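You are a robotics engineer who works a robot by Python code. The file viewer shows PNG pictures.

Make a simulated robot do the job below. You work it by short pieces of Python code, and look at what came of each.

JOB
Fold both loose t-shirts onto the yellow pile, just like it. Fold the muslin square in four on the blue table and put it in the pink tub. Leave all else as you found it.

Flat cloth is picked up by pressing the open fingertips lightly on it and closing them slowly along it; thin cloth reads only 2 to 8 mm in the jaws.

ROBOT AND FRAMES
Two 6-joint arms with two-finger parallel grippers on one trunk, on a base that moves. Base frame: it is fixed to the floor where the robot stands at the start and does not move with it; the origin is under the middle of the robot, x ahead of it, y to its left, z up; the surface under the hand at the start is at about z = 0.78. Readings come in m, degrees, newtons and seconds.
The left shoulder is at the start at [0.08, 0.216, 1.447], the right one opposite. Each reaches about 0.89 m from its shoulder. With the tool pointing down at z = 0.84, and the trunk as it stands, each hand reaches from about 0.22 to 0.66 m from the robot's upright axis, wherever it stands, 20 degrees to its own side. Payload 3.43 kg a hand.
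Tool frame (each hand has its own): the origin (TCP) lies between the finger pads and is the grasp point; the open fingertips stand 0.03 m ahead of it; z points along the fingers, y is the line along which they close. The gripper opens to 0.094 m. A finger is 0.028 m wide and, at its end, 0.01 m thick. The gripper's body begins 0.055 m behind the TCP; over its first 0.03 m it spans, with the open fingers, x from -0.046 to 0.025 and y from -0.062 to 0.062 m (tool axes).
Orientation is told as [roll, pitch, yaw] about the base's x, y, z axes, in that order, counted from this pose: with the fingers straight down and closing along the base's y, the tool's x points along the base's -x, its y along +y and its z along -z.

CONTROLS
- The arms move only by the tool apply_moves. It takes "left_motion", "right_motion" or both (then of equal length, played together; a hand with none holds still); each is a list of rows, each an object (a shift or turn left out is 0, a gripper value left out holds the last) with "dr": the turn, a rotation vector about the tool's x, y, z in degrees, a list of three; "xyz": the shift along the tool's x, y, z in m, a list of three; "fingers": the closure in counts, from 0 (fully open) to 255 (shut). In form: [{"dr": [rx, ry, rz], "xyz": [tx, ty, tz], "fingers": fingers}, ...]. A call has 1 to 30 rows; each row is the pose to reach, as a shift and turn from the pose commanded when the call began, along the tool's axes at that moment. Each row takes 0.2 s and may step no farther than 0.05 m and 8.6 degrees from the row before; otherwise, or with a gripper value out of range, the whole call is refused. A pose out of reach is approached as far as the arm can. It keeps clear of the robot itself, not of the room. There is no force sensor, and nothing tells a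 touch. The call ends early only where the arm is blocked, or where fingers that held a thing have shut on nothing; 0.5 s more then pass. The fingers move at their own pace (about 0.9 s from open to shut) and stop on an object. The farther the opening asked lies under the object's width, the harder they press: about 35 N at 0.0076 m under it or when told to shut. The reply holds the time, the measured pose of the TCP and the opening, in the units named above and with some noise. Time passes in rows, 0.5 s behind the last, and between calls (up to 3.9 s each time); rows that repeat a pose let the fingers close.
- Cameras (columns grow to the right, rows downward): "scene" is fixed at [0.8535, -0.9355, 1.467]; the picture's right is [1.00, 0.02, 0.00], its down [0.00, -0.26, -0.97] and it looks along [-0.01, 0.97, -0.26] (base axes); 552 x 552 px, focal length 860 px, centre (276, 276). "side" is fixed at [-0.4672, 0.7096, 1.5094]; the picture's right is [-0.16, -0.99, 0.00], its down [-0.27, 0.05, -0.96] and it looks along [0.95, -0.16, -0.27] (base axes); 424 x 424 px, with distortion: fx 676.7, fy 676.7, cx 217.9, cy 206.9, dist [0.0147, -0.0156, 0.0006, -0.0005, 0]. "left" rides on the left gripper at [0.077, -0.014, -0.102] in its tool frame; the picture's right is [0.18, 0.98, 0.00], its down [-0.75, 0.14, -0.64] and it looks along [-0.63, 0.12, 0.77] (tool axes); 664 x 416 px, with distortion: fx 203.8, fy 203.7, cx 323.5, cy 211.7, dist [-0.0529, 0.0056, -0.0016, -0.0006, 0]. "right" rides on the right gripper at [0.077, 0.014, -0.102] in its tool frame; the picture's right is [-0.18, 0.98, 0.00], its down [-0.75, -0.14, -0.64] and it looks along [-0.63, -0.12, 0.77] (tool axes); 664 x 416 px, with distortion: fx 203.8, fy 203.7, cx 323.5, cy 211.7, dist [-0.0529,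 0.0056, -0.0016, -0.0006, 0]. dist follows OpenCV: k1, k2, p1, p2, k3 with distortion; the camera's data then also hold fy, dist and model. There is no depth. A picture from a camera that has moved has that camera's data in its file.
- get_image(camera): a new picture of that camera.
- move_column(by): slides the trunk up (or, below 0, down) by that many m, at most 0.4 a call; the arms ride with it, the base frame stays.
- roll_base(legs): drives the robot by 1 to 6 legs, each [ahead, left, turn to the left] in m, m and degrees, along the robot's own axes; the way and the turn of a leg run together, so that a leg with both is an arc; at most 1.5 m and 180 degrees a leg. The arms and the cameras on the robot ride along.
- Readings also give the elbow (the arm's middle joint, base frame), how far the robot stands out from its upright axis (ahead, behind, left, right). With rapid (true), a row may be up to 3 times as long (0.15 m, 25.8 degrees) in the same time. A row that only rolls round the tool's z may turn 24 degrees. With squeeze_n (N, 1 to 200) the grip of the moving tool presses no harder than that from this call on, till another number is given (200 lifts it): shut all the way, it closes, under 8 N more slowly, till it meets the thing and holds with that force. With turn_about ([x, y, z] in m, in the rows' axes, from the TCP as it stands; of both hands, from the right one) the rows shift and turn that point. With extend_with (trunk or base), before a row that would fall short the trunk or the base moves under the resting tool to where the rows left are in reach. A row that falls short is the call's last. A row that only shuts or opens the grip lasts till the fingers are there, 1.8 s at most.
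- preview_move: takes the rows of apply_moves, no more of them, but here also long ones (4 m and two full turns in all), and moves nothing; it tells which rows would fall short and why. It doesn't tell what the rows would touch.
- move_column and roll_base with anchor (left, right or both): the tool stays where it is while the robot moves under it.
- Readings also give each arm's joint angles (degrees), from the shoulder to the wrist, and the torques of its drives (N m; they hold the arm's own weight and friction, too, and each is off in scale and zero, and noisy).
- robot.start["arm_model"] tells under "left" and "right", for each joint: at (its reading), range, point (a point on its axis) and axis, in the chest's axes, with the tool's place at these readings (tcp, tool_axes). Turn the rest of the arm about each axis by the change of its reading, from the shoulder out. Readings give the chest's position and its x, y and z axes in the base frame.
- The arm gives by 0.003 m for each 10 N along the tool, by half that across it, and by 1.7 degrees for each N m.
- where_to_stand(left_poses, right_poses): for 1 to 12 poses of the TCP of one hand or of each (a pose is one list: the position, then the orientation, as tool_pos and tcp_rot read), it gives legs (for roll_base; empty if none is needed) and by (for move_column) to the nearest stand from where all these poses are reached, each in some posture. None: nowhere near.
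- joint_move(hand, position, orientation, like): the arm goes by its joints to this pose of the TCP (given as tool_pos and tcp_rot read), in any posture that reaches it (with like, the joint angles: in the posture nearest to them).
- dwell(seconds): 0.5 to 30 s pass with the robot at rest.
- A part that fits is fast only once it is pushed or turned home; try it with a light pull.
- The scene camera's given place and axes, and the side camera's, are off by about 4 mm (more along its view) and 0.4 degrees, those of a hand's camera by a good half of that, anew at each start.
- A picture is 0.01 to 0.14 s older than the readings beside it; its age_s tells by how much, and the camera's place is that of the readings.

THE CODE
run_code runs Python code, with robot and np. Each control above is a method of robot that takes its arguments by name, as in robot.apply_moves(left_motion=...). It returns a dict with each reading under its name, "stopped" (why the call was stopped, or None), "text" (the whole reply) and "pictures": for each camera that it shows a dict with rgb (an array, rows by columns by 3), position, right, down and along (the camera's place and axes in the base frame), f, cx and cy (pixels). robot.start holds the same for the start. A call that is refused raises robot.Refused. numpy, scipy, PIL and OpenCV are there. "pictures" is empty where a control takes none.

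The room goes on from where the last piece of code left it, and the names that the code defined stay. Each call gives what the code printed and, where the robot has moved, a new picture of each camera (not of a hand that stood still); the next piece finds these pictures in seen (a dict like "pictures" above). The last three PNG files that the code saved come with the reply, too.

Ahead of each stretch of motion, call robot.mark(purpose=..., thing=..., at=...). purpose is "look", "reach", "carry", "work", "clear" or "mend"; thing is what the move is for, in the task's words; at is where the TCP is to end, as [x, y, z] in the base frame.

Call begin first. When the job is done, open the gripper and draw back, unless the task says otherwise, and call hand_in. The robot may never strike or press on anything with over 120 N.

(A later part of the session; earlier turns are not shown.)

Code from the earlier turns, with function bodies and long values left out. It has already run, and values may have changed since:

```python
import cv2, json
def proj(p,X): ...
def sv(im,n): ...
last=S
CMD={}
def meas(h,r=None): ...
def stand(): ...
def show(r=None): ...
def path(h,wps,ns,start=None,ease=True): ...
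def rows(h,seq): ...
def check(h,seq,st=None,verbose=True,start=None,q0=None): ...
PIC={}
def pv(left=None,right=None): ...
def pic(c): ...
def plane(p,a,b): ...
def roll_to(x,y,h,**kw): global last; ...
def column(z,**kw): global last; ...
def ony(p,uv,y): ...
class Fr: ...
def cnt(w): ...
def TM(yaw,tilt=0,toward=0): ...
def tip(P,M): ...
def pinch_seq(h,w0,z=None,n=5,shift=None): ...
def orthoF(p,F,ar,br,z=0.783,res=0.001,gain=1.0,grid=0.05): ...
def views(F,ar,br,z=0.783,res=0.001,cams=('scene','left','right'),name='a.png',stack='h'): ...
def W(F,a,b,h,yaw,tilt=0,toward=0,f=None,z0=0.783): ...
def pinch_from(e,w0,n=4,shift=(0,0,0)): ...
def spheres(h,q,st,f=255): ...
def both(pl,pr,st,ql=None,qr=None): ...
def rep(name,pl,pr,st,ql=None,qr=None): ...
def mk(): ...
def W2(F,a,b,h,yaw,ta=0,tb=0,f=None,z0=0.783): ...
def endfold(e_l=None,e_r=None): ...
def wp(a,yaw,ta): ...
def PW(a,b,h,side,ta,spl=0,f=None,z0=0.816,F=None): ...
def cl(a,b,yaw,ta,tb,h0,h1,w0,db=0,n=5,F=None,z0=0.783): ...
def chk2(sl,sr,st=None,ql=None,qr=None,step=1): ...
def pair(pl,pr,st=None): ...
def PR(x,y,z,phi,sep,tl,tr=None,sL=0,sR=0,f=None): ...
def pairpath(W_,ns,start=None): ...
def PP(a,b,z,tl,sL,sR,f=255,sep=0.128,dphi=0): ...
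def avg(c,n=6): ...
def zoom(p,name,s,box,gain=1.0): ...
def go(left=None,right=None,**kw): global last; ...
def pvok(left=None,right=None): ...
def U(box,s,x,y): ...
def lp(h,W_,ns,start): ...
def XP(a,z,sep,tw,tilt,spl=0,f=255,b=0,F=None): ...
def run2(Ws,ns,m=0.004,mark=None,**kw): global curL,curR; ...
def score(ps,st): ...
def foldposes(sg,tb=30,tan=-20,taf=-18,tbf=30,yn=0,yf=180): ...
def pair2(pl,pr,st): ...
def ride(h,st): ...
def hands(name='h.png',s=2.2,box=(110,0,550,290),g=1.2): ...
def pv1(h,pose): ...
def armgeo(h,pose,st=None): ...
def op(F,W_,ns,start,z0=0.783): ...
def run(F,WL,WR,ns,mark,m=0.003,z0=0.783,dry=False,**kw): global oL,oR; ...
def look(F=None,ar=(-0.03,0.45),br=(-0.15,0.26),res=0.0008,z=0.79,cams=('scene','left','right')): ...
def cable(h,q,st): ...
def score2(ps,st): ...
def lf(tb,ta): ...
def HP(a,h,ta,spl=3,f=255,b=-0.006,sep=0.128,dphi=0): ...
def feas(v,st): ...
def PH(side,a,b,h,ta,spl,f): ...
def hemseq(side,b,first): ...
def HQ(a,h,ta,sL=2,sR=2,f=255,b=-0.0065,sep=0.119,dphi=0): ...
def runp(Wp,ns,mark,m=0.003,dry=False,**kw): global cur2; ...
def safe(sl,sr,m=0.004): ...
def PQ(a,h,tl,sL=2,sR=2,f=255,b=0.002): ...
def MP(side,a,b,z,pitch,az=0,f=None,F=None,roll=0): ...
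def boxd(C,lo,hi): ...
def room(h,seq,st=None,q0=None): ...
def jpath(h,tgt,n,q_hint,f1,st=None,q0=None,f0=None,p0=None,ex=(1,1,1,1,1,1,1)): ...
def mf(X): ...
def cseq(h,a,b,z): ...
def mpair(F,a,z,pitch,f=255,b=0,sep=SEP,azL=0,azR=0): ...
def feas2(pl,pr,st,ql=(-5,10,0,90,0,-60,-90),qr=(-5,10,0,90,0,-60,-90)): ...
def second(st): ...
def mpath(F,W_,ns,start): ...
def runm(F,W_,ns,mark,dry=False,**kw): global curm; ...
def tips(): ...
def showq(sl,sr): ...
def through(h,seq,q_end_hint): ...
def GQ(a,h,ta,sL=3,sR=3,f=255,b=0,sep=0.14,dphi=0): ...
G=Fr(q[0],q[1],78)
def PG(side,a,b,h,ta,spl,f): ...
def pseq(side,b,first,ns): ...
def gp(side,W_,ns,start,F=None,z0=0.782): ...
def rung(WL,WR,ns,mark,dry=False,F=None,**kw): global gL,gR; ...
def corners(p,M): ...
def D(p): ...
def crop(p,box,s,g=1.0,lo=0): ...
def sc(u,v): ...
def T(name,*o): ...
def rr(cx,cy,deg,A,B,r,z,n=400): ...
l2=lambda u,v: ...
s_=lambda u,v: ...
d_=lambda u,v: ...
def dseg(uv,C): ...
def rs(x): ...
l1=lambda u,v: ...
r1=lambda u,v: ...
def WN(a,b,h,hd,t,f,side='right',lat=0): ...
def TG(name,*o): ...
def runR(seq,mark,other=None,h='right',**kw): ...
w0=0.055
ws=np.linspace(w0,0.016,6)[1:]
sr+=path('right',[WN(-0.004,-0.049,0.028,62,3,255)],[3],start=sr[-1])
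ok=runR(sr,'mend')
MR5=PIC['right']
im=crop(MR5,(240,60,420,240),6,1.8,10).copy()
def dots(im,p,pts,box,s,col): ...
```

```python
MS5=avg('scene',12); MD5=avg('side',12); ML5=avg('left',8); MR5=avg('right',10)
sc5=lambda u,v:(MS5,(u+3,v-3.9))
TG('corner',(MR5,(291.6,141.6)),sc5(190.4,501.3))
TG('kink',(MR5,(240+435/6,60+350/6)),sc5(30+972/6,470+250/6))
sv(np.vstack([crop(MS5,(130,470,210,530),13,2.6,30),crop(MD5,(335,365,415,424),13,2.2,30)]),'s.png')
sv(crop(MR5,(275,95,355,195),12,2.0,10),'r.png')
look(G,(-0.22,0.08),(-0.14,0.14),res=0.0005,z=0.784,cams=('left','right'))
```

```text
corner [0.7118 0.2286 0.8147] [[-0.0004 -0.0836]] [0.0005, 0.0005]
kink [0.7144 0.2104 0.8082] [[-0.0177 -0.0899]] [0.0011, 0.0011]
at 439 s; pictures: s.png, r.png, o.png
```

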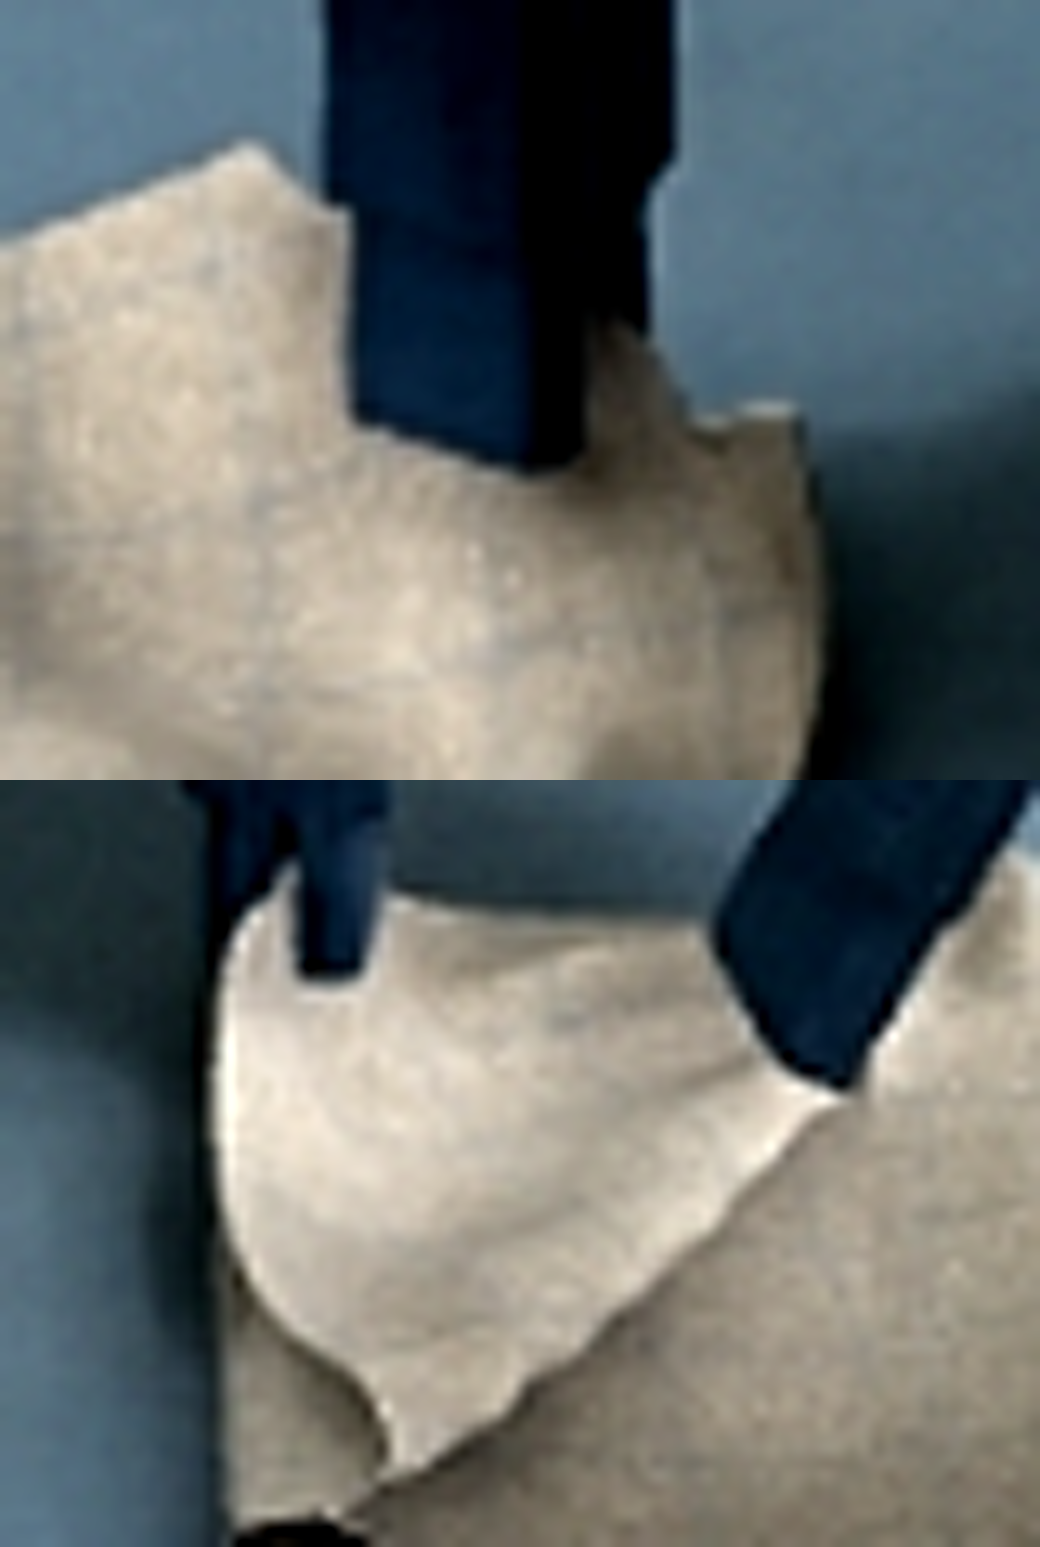

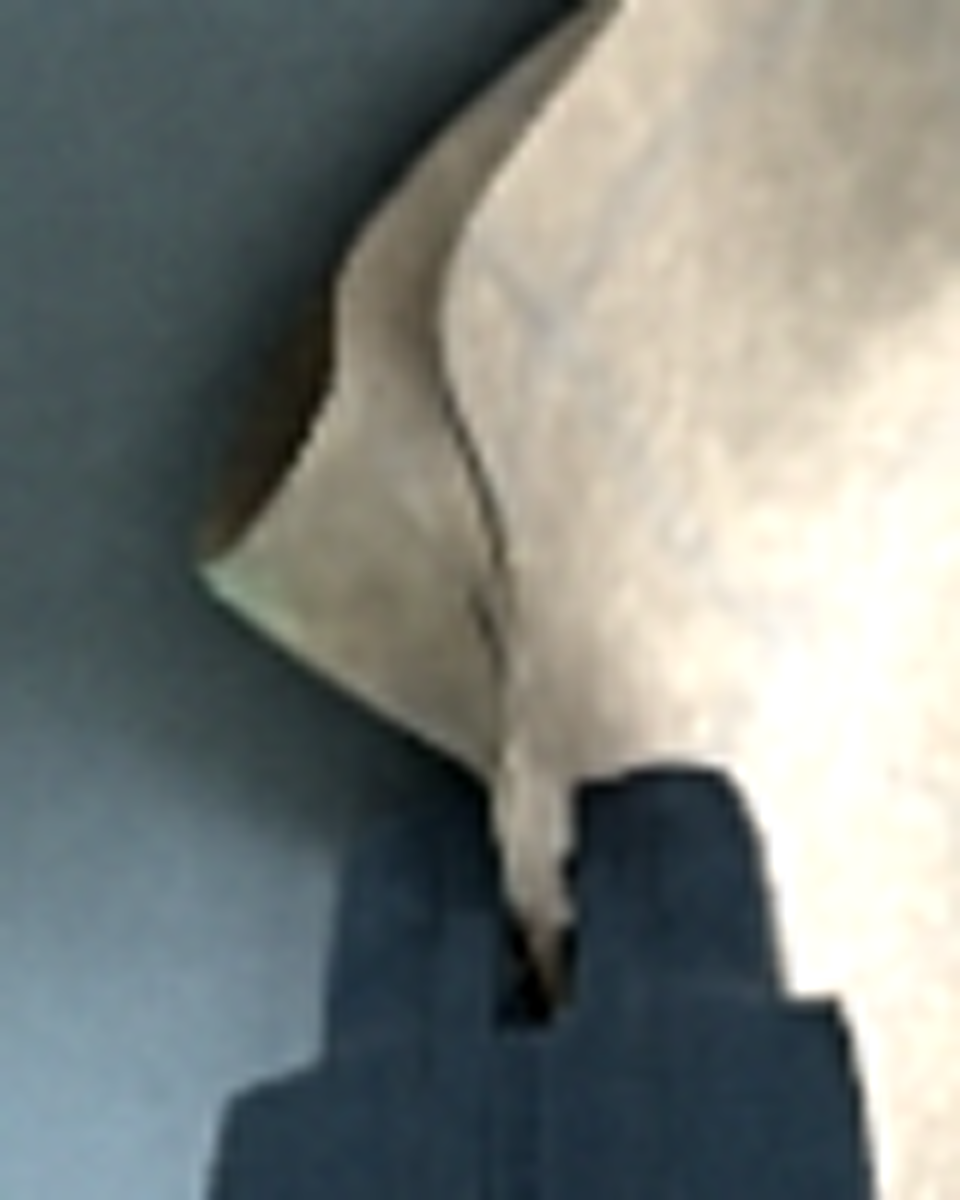

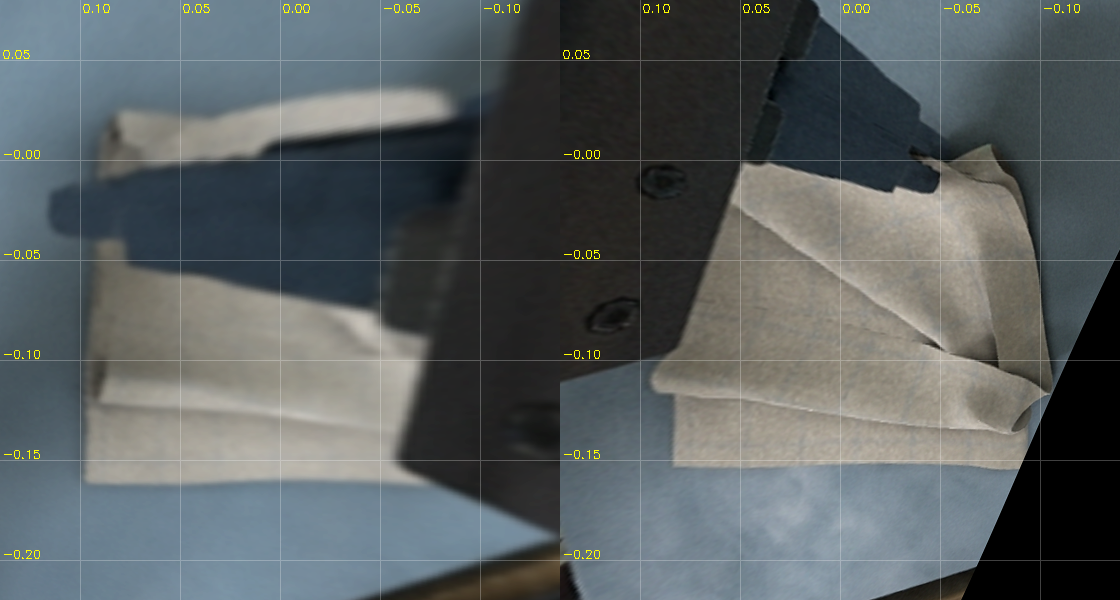

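```python
sr=path('right',[WN(-0.002,-0.050,0.011,62,3,255)],[2])+[WN(-0.002,-0.050,0.011,62,3,cnt(0.015))]
sr+=path('right',[WN(-0.003,-0.050,0.021,62,3,cnt(0.015))],[3],start=sr[-1])
ok=runR(sr,'mend')
if ok:
    MR6=avg('right',8); MS6=avg('scene',8); MD6=avg('side',8)
    sv(crop(MR6,(260,80,400,220),7,1.9,10),'r.png'); sv(np.vstack([crop(MS6,(130,470,210,530),13,2.6,30),crop(MD6,(335,365,415,424),13,2.2,30)]),'s.png')
```

```text
right n 6 step 0.009 0.0 elbow z 1.05 qmin [ -5.  22.   0.  71.  -0. -98. -99.] qmax [ -5.  22.   0.  73.  -0. -96. -99.] ok []
clearance 0.066 at 0 end 0.066
room 0.134
t 441.1 stopped None stand [ 0.177 -0.061 48.2    1.369]
left [0.4333, 0.2307, 0.9555] [20.3, -7.8, -1.8] w 0.045 cmd [0.433  0.2314 0.9553] q [-45.3, 1.3, 0.0, 121.0, -21.1, -111.4, -12.8] tq [0.49, 8.28, -0.12, 5.56, -0.46, 0.1, -0.04]
right [0.6791, 0.2339, 0.833] [3.0, -0.2, 152.0] w 0.0154 cmd [0.6791 0.2344 0.833 ] q [-4.9, 21.1, 0.0, 74.3, -0.2, -98.4, -99.2] tq [-0.72, 8.74, 0.0, 3.95, 0.05, 0.13, 0.04]
at 441 s; pictures: scene, right, side, r.png, s.png
```

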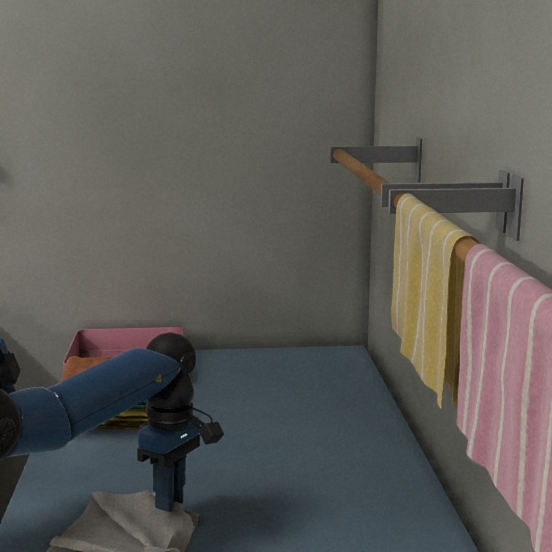

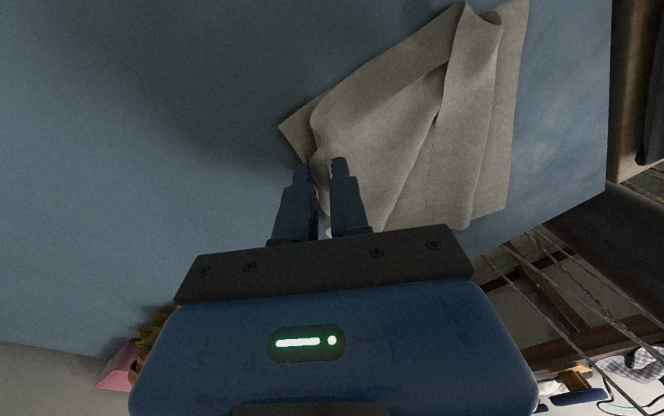

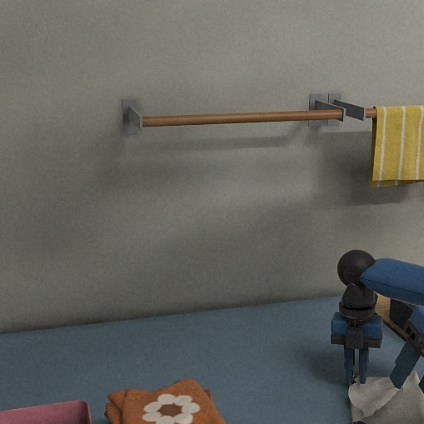

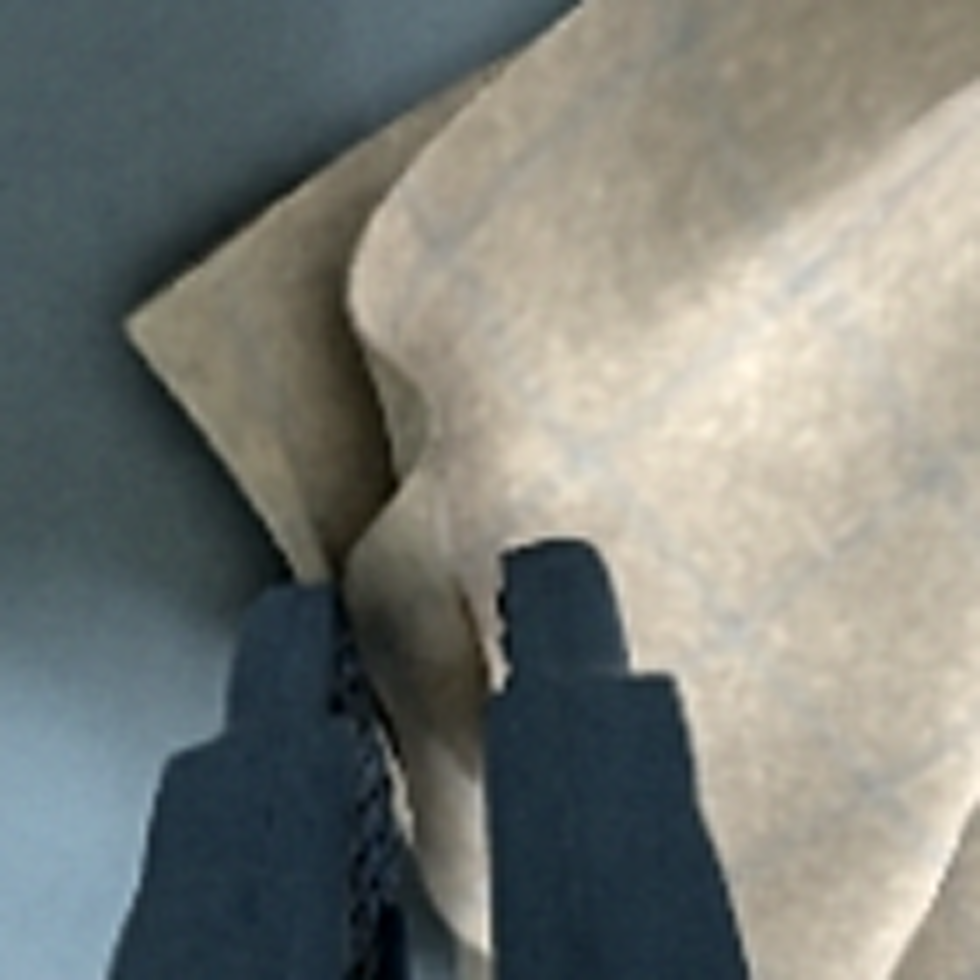

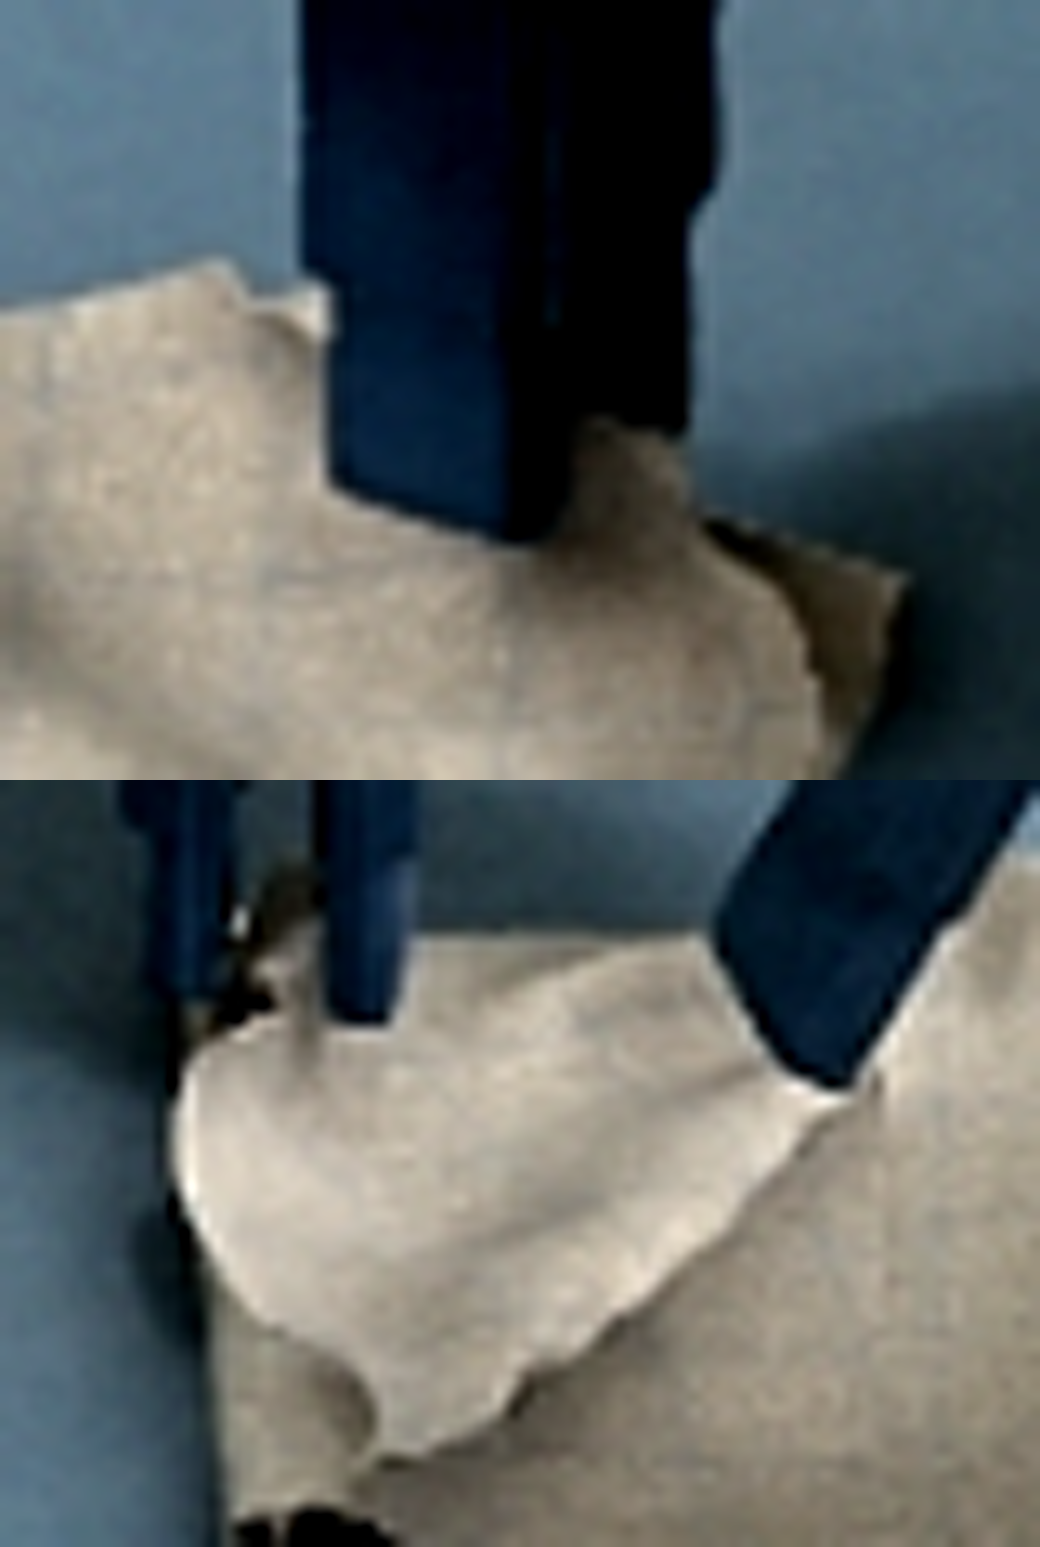

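```python
sr=[WN(-0.003,-0.050,0.021,62,3,255)]
sr+=path('right',[WN(-0.022,-0.034,0.055,54,-3,255),WN(-0.062,-0.003,0.074,44,-10,255)],[3,4],start=sr[-1])
ok=runR(sr,'mend')
if ok:
    MR7=avg('right',6); MS7=avg('scene',8); ML7=avg('left',6)
    sv(crop(MR7,(200,20,500,260),4,1.7,10),'r.png'); sv(np.vstack([crop(MS7,(30,460,210,552),6,2.4,30),crop(ML7,(140,120,320,260),6,1.3)]),'s.png')
```

```text
right n 8 step 0.016 3.3 elbow z 1.01 qmin [  -8.    2.    0.   73.   -2. -102.  -99.] qmax [ -5.  22.   0. 108.   0. -98. -78.] ok []
clearance 0.06 at 7 end 0.06
room 0.119
t 444.0 stopped None stand [ 0.177 -0.061 48.2    1.369]
left [0.4335, 0.2308, 0.9554] [20.3, -7.8, -1.8] w 0.045 cmd [0.433  0.2314 0.9553] q [-45.3, 1.3, 0.0, 121.0, -21.1, -111.4, -12.8] tq [0.46, 8.06, -0.06, 5.55, -0.45, 0.11, -0.03]
right [0.6164, 0.1811, 0.8857] [-9.8, 0.2, 133.9] w 0.0021 cmd [0.6164 0.1815 0.8855] q [-8.6, 2.1, 0.0, 108.9, -2.4, -101.4, -77.9] tq [-1.02, 5.35, 0.07, 3.86, 0.0, 0.48, 0.04]
at 444 s; pictures: scene, right, side, r.png, s.png
```

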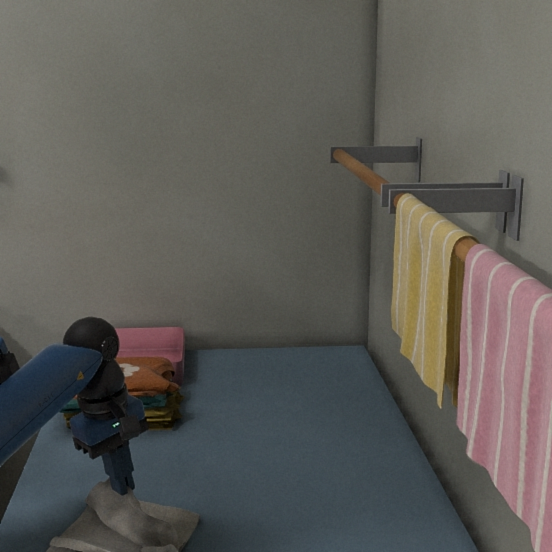

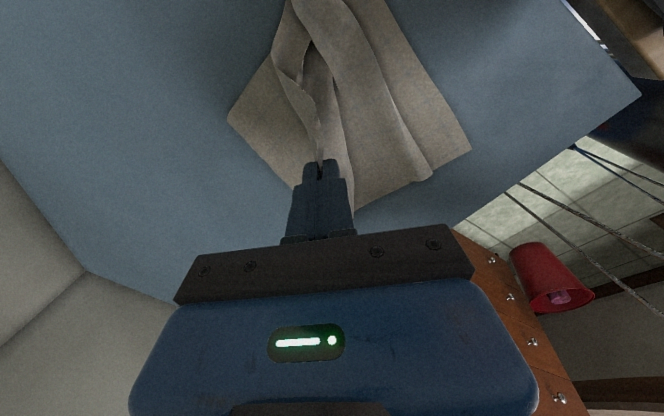

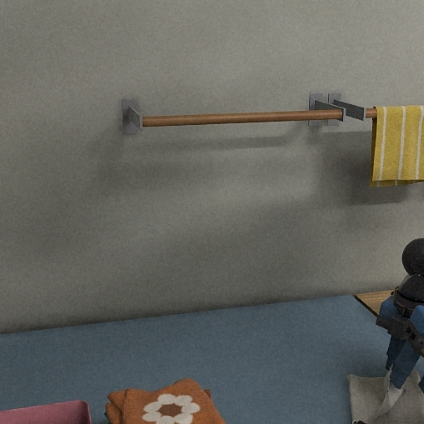

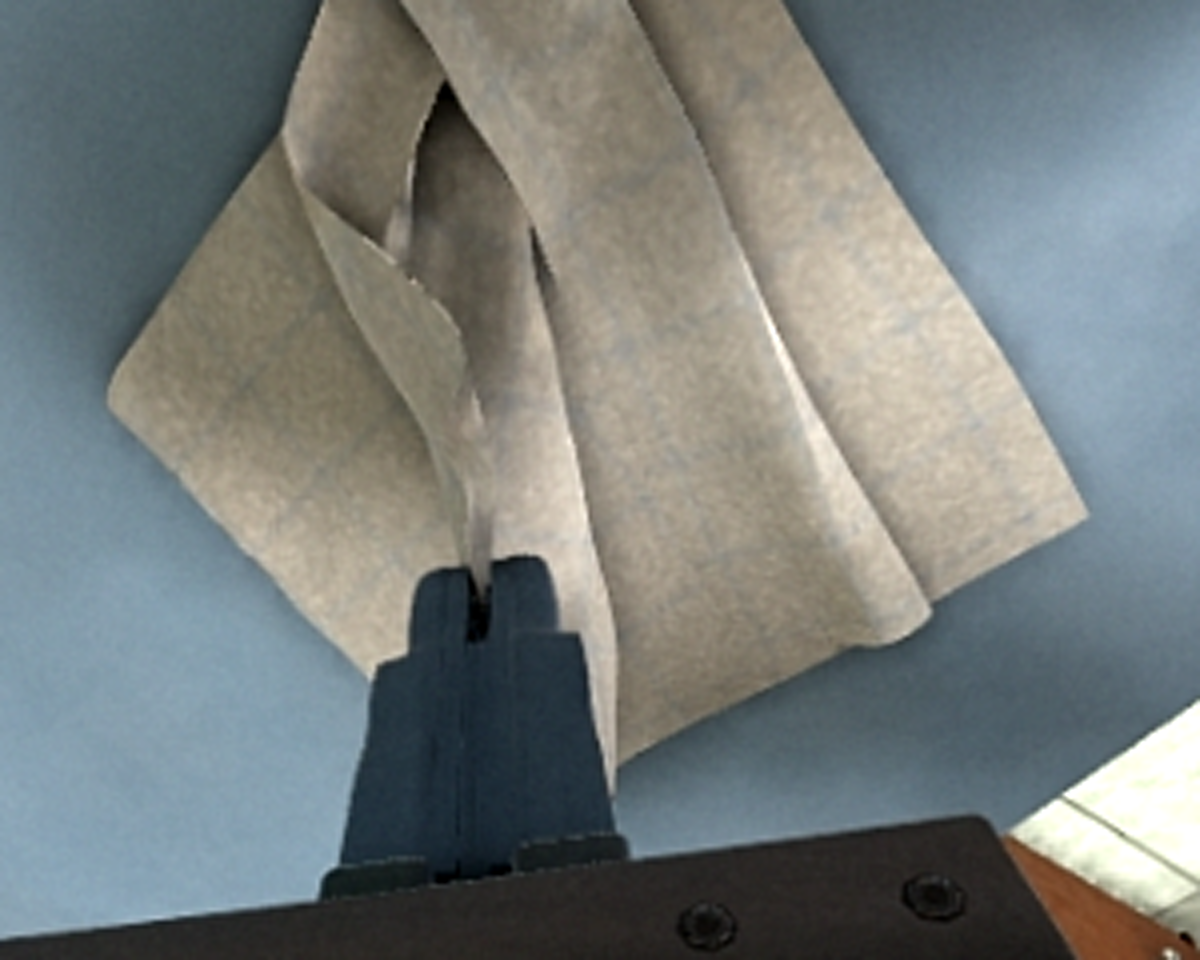

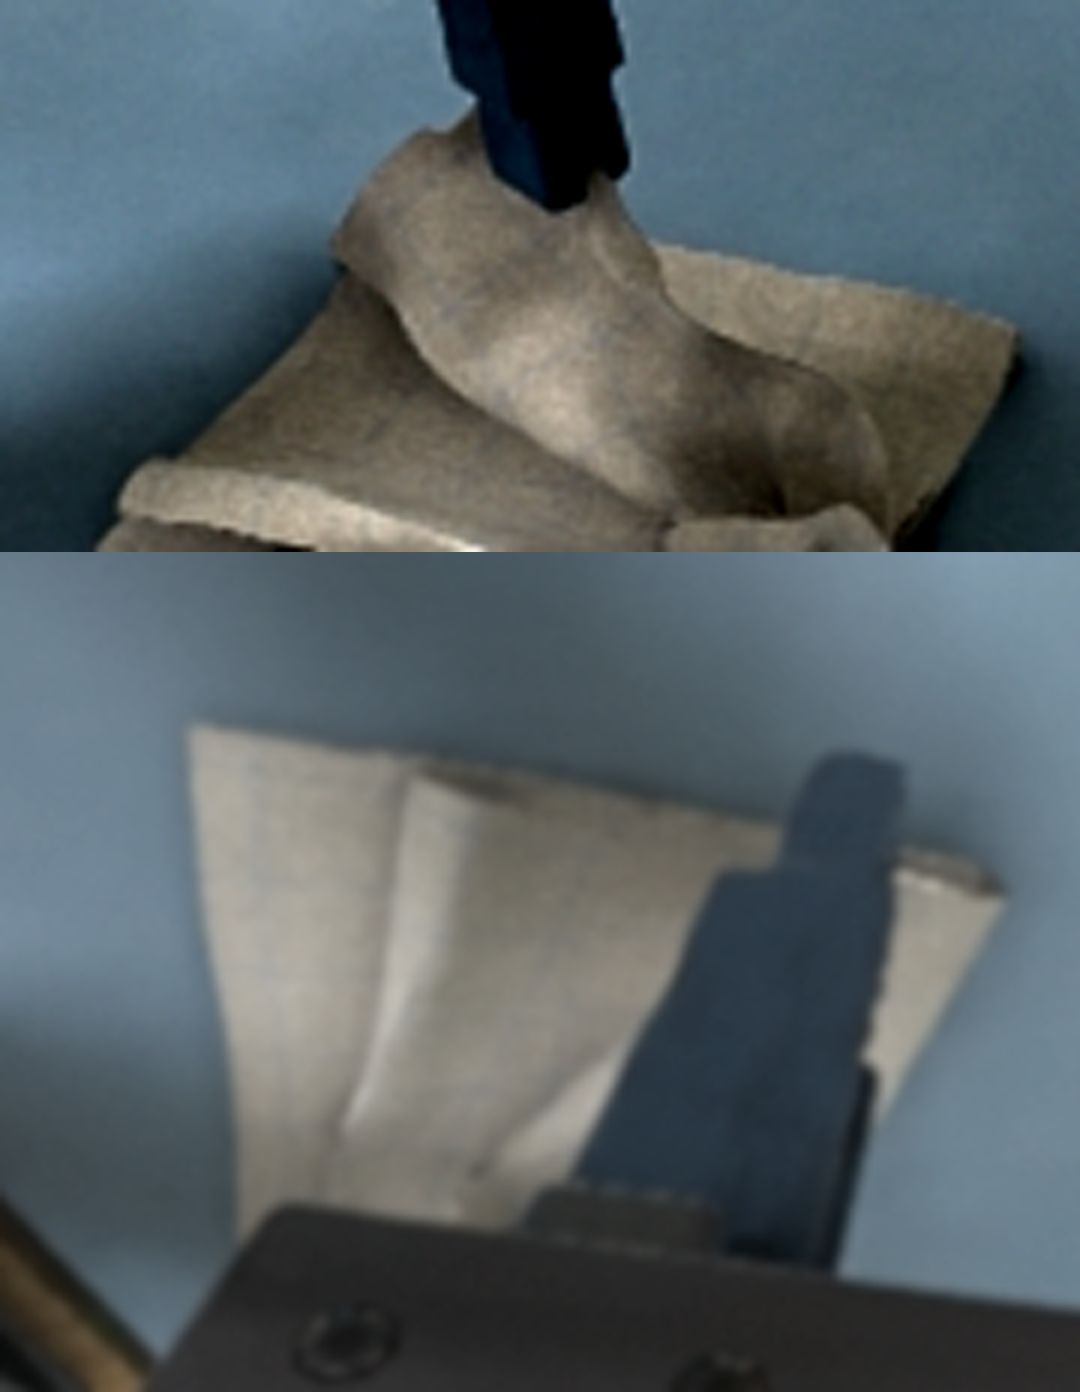

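```python
sr=path('right',[WN(-0.108,0.032,0.066,36,-17,255),WN(-0.138,0.058,0.036,30,-25,255)],[4,4])
ok=runR(sr,'mend')
if ok:
    MR7=avg('right',6); MS7=avg('scene',8); ML7=avg('left',6)
    sv(crop(MR7,(170,0,470,240),4,1.7,10),'r.png'); sv(np.vstack([crop(MS7,(30,460,210,552),6,2.4,30),crop(ML7,(140,120,320,260),6,1.3)]),'s.png')
    look(G,(-0.22,0.08),(-0.14,0.14),res=0.0005,z=0.787,cams=('left','right'))
```

```text
right n 8 step 0.017 2.7 elbow z 1.01 qmin [ -25.  -20.    0.  112.  -17. -100.  -75.] qmax [-10.  -1.   0. 121.  -3. -81. -47.] ok []
clearance 0.02 at 6 end 0.023
room 0.114
t 446.1 stopped None stand [ 0.177 -0.061 48.2    1.369]
left [0.4334, 0.2307, 0.9554] [20.3, -7.8, -1.8] w 0.045 cmd [0.433  0.2314 0.9553] q [-45.3, 1.3, 0.0, 121.0, -21.1, -111.4, -12.8] tq [0.44, 8.21, -0.08, 5.52, -0.44, 0.09, -0.02]
right [0.5339, 0.1159, 0.8451] [-25.0, -0.2, 120.1] w 0.0021 cmd [0.5337 0.1171 0.8452] q [-24.9, -20.8, 0.0, 119.8, -16.8, -80.4, -47.1] tq [-0.91, 0.7, 0.38, 4.89, -0.31, 0.59, 0.06]
at 446 s; pictures: scene, right, side, r.png, s.png, o.png
```

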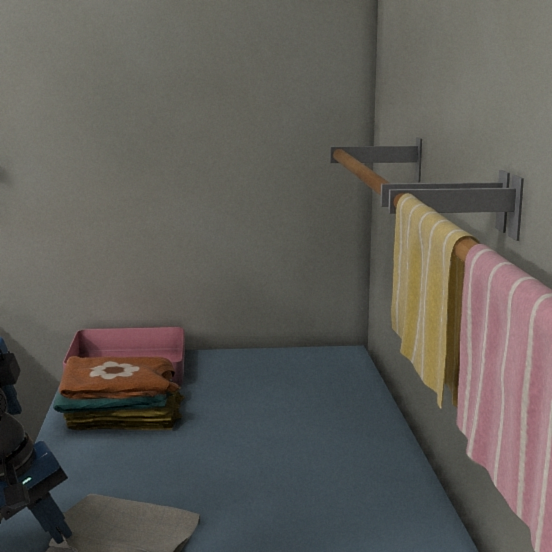

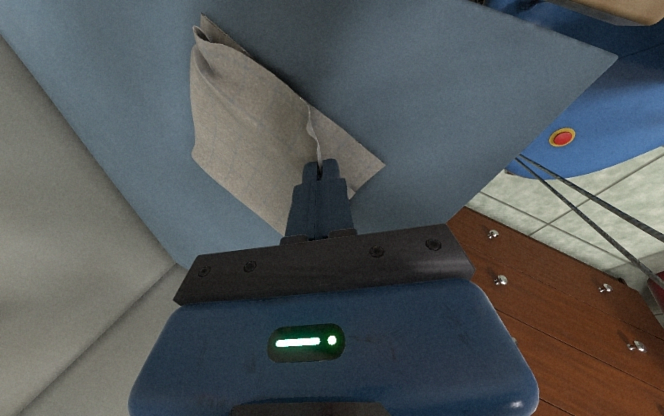

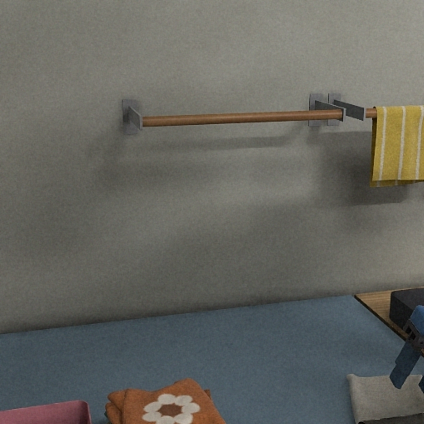

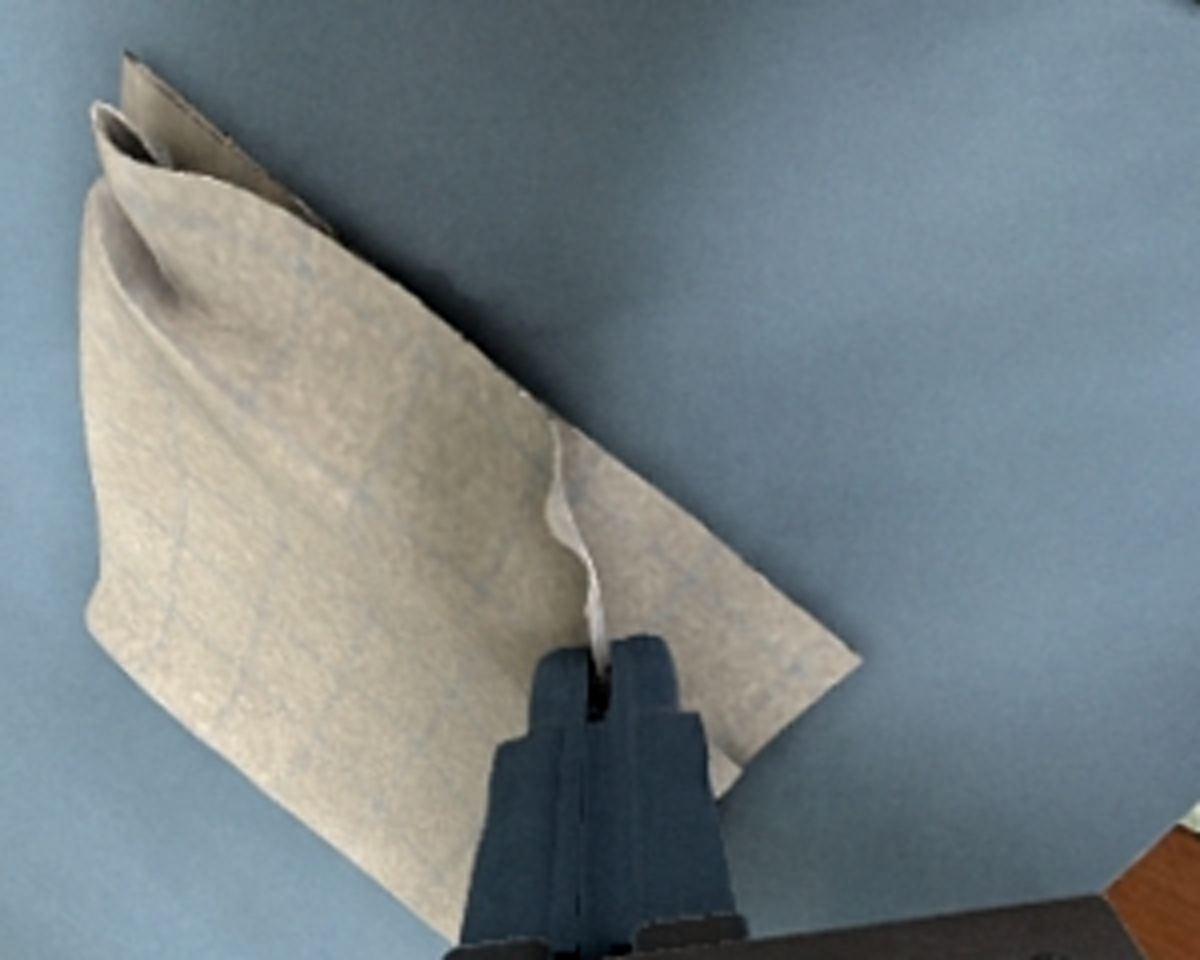

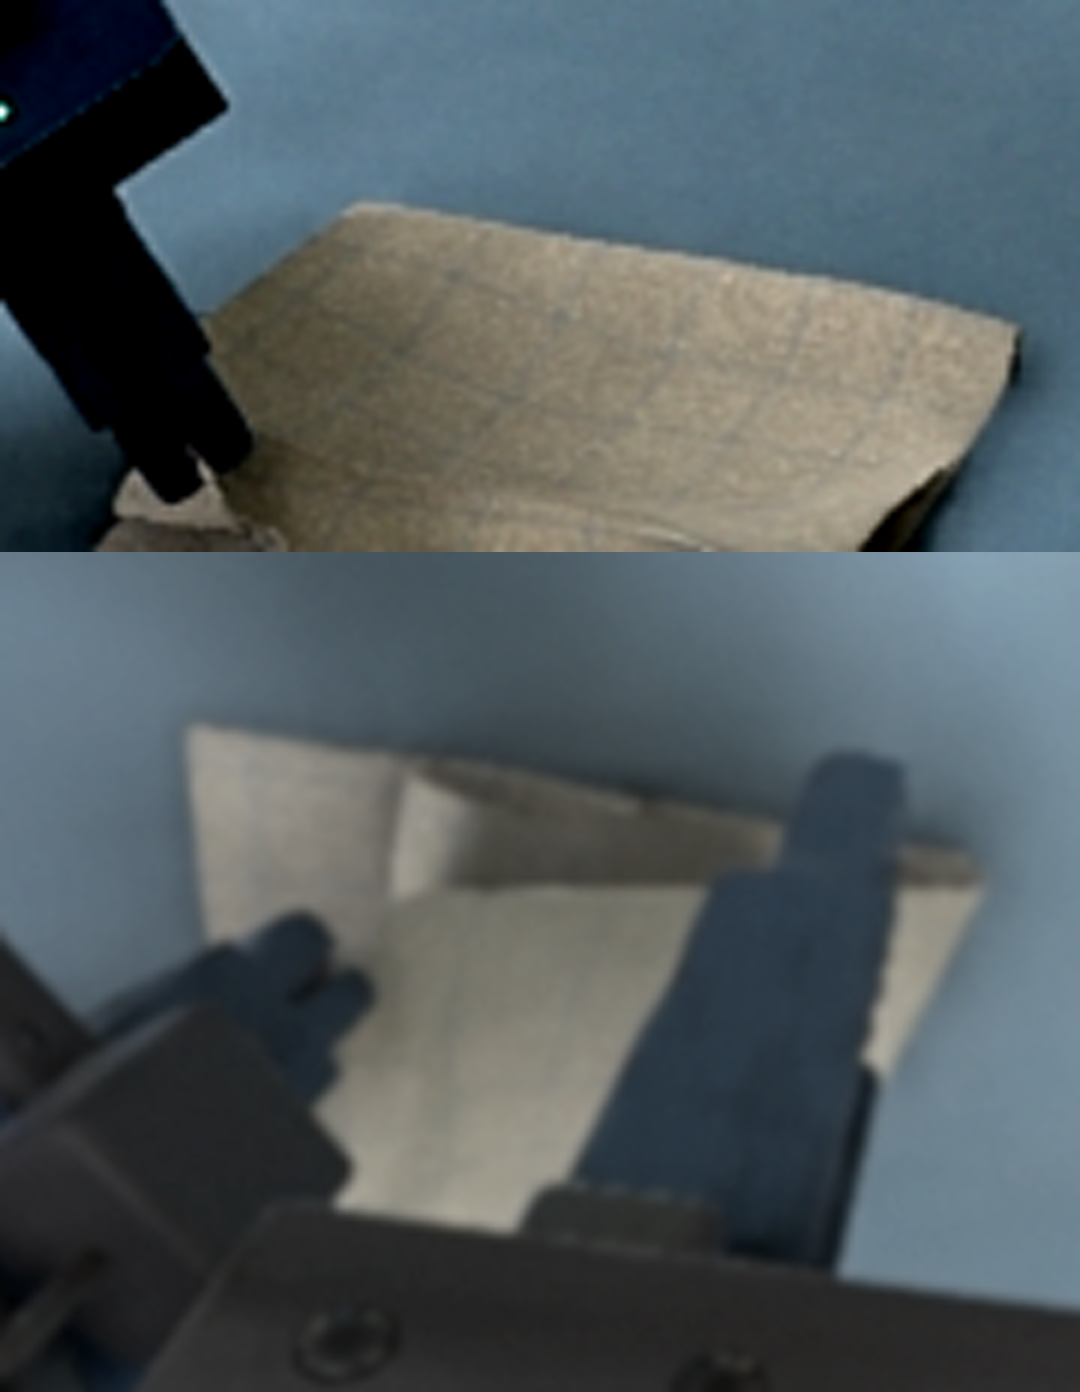

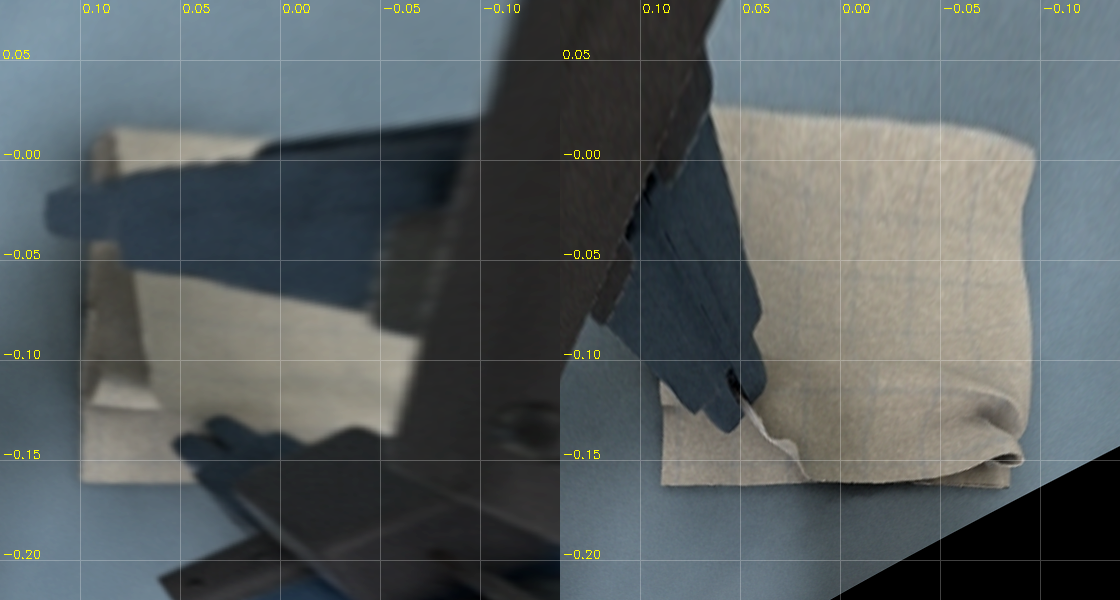

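```python
sr=path('right',[WN(-0.141,0.069,0.021,30,-28,255),WN(-0.142,0.070,0.021,30,-28,cnt(0.016)),WN(-0.172,0.093,0.022,30,-27,cnt(0.018)),WN(-0.174,0.088,0.055,34,-22,cnt(0.028))],[2,2,4,3])
wl=[PG('left',-0.040,0.185,0.145,-19,8,cnt(0.045)),PG('left',0.0,0.15,0.125,-8,7,cnt(0.045))]
sl=path('left',wl,[4,7])
sr2=path('right',[WN(-0.12,0.0,0.095,56,-10,cnt(0.04)),PG('right',-0.03,-0.062,0.085,3,4,cnt(0.045))],[5,5],start=sr[-1])
sl2=path('left',[PG('left',0.0,0.11,0.105,-2,6,cnt(0.045)),PG('left',-0.005,0.075,0.085,3,5,cnt(0.045))],[5,5],start=sl[-1])
print(safe(sl+sl2,sr+sr2))
```

```text
left n 21 step 0.013 3.2 elbow z 1.01 qmin [ -44.    0.    0.   84.  -20. -110.  -30.] qmax [ -32.   22.    0.  122.    5. -103.  -16.] ok []
right n 21 step 0.026 5.2 elbow z 1.01 qmin [ -36.  -26.    0.   87.  -22. -112. -118.] qmax [ -0.  20.   0. 128.   3. -76. -34.] ok []
clearance 0.027 at 0 end 0.059
room 0.110
True
at 446 s; pictures: scene, side
```

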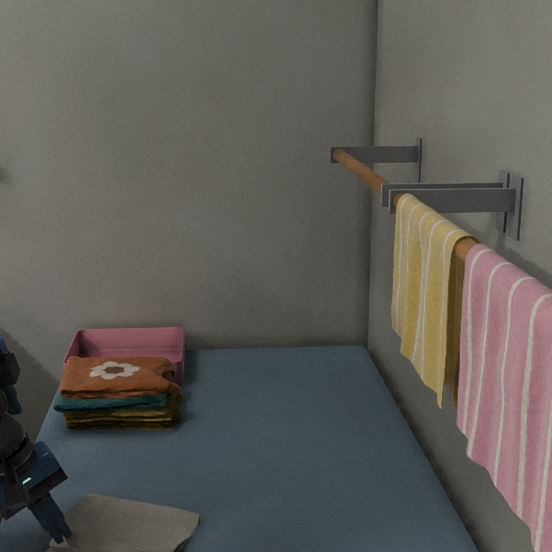

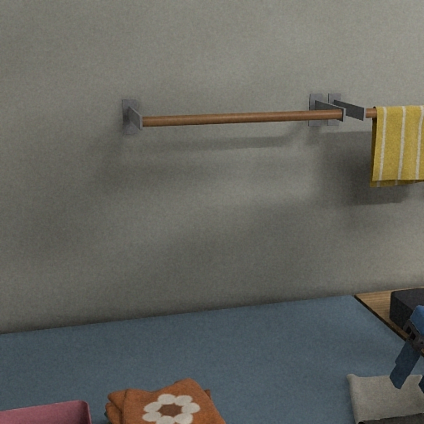

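```python
ok=runR(sr,'mend',other=sl)
if ok:
    MR8=avg('right',6); MS8=avg('scene',8); ML8=avg('left',6)
    sv(crop(MR8,(170,20,400,240),5,1.7,10),'r.png'); sv(np.vstack([crop(MS8,(30,460,210,552),6,2.4,30),crop(ML8,(120,100,340,260),4.909,1.3)[:,:1080]]),'s.png')
    look(G,(-0.22,0.08),(-0.14,0.14),res=0.0005,z=0.787,cams=('left','right'))
```

```text
left n 11 step 0.013 3.2 elbow z 1.01 qmin [ -44.    0.    0.  109.  -20. -110.  -30.] qmax [ -32.   10.    0.  122.   -4. -108.  -16.] ok []
right n 11 step 0.017 2.1 elbow z 1.02 qmin [-36. -26.   0. 117. -22. -85. -48.] qmax [-27. -21.   0. 127. -15. -76. -34.] ok []
clearance 0.027 at 0 end 0.071
room 0.110
t 448.9 stopped None stand [ 0.177 -0.061 48.2    1.369]
left [0.4789, 0.2734, 0.9369] [8.4, -6.9, -13.2] w 0.045 cmd [0.4789 0.2743 0.9365] q [-32.4, 9.2, 0.0, 109.6, -4.2, -108.7, -30.0] tq [0.15, 10.77, -0.11, 5.88, -0.19, 0.15, 0.0]
right [0.4989, 0.0871, 0.8648] [-22.1, 0.0, 124.1] w 0.0281 cmd [0.4985 0.0882 0.8648] q [-29.2, -26.1, 0.0, 127.6, -15.0, -85.2, -47.7] tq [-1.77, -0.28, 0.12, 4.2, -0.49, 0.69, 0.04]
at 449 s; pictures: scene, right, left, side, r.png, s.png, o.png
```

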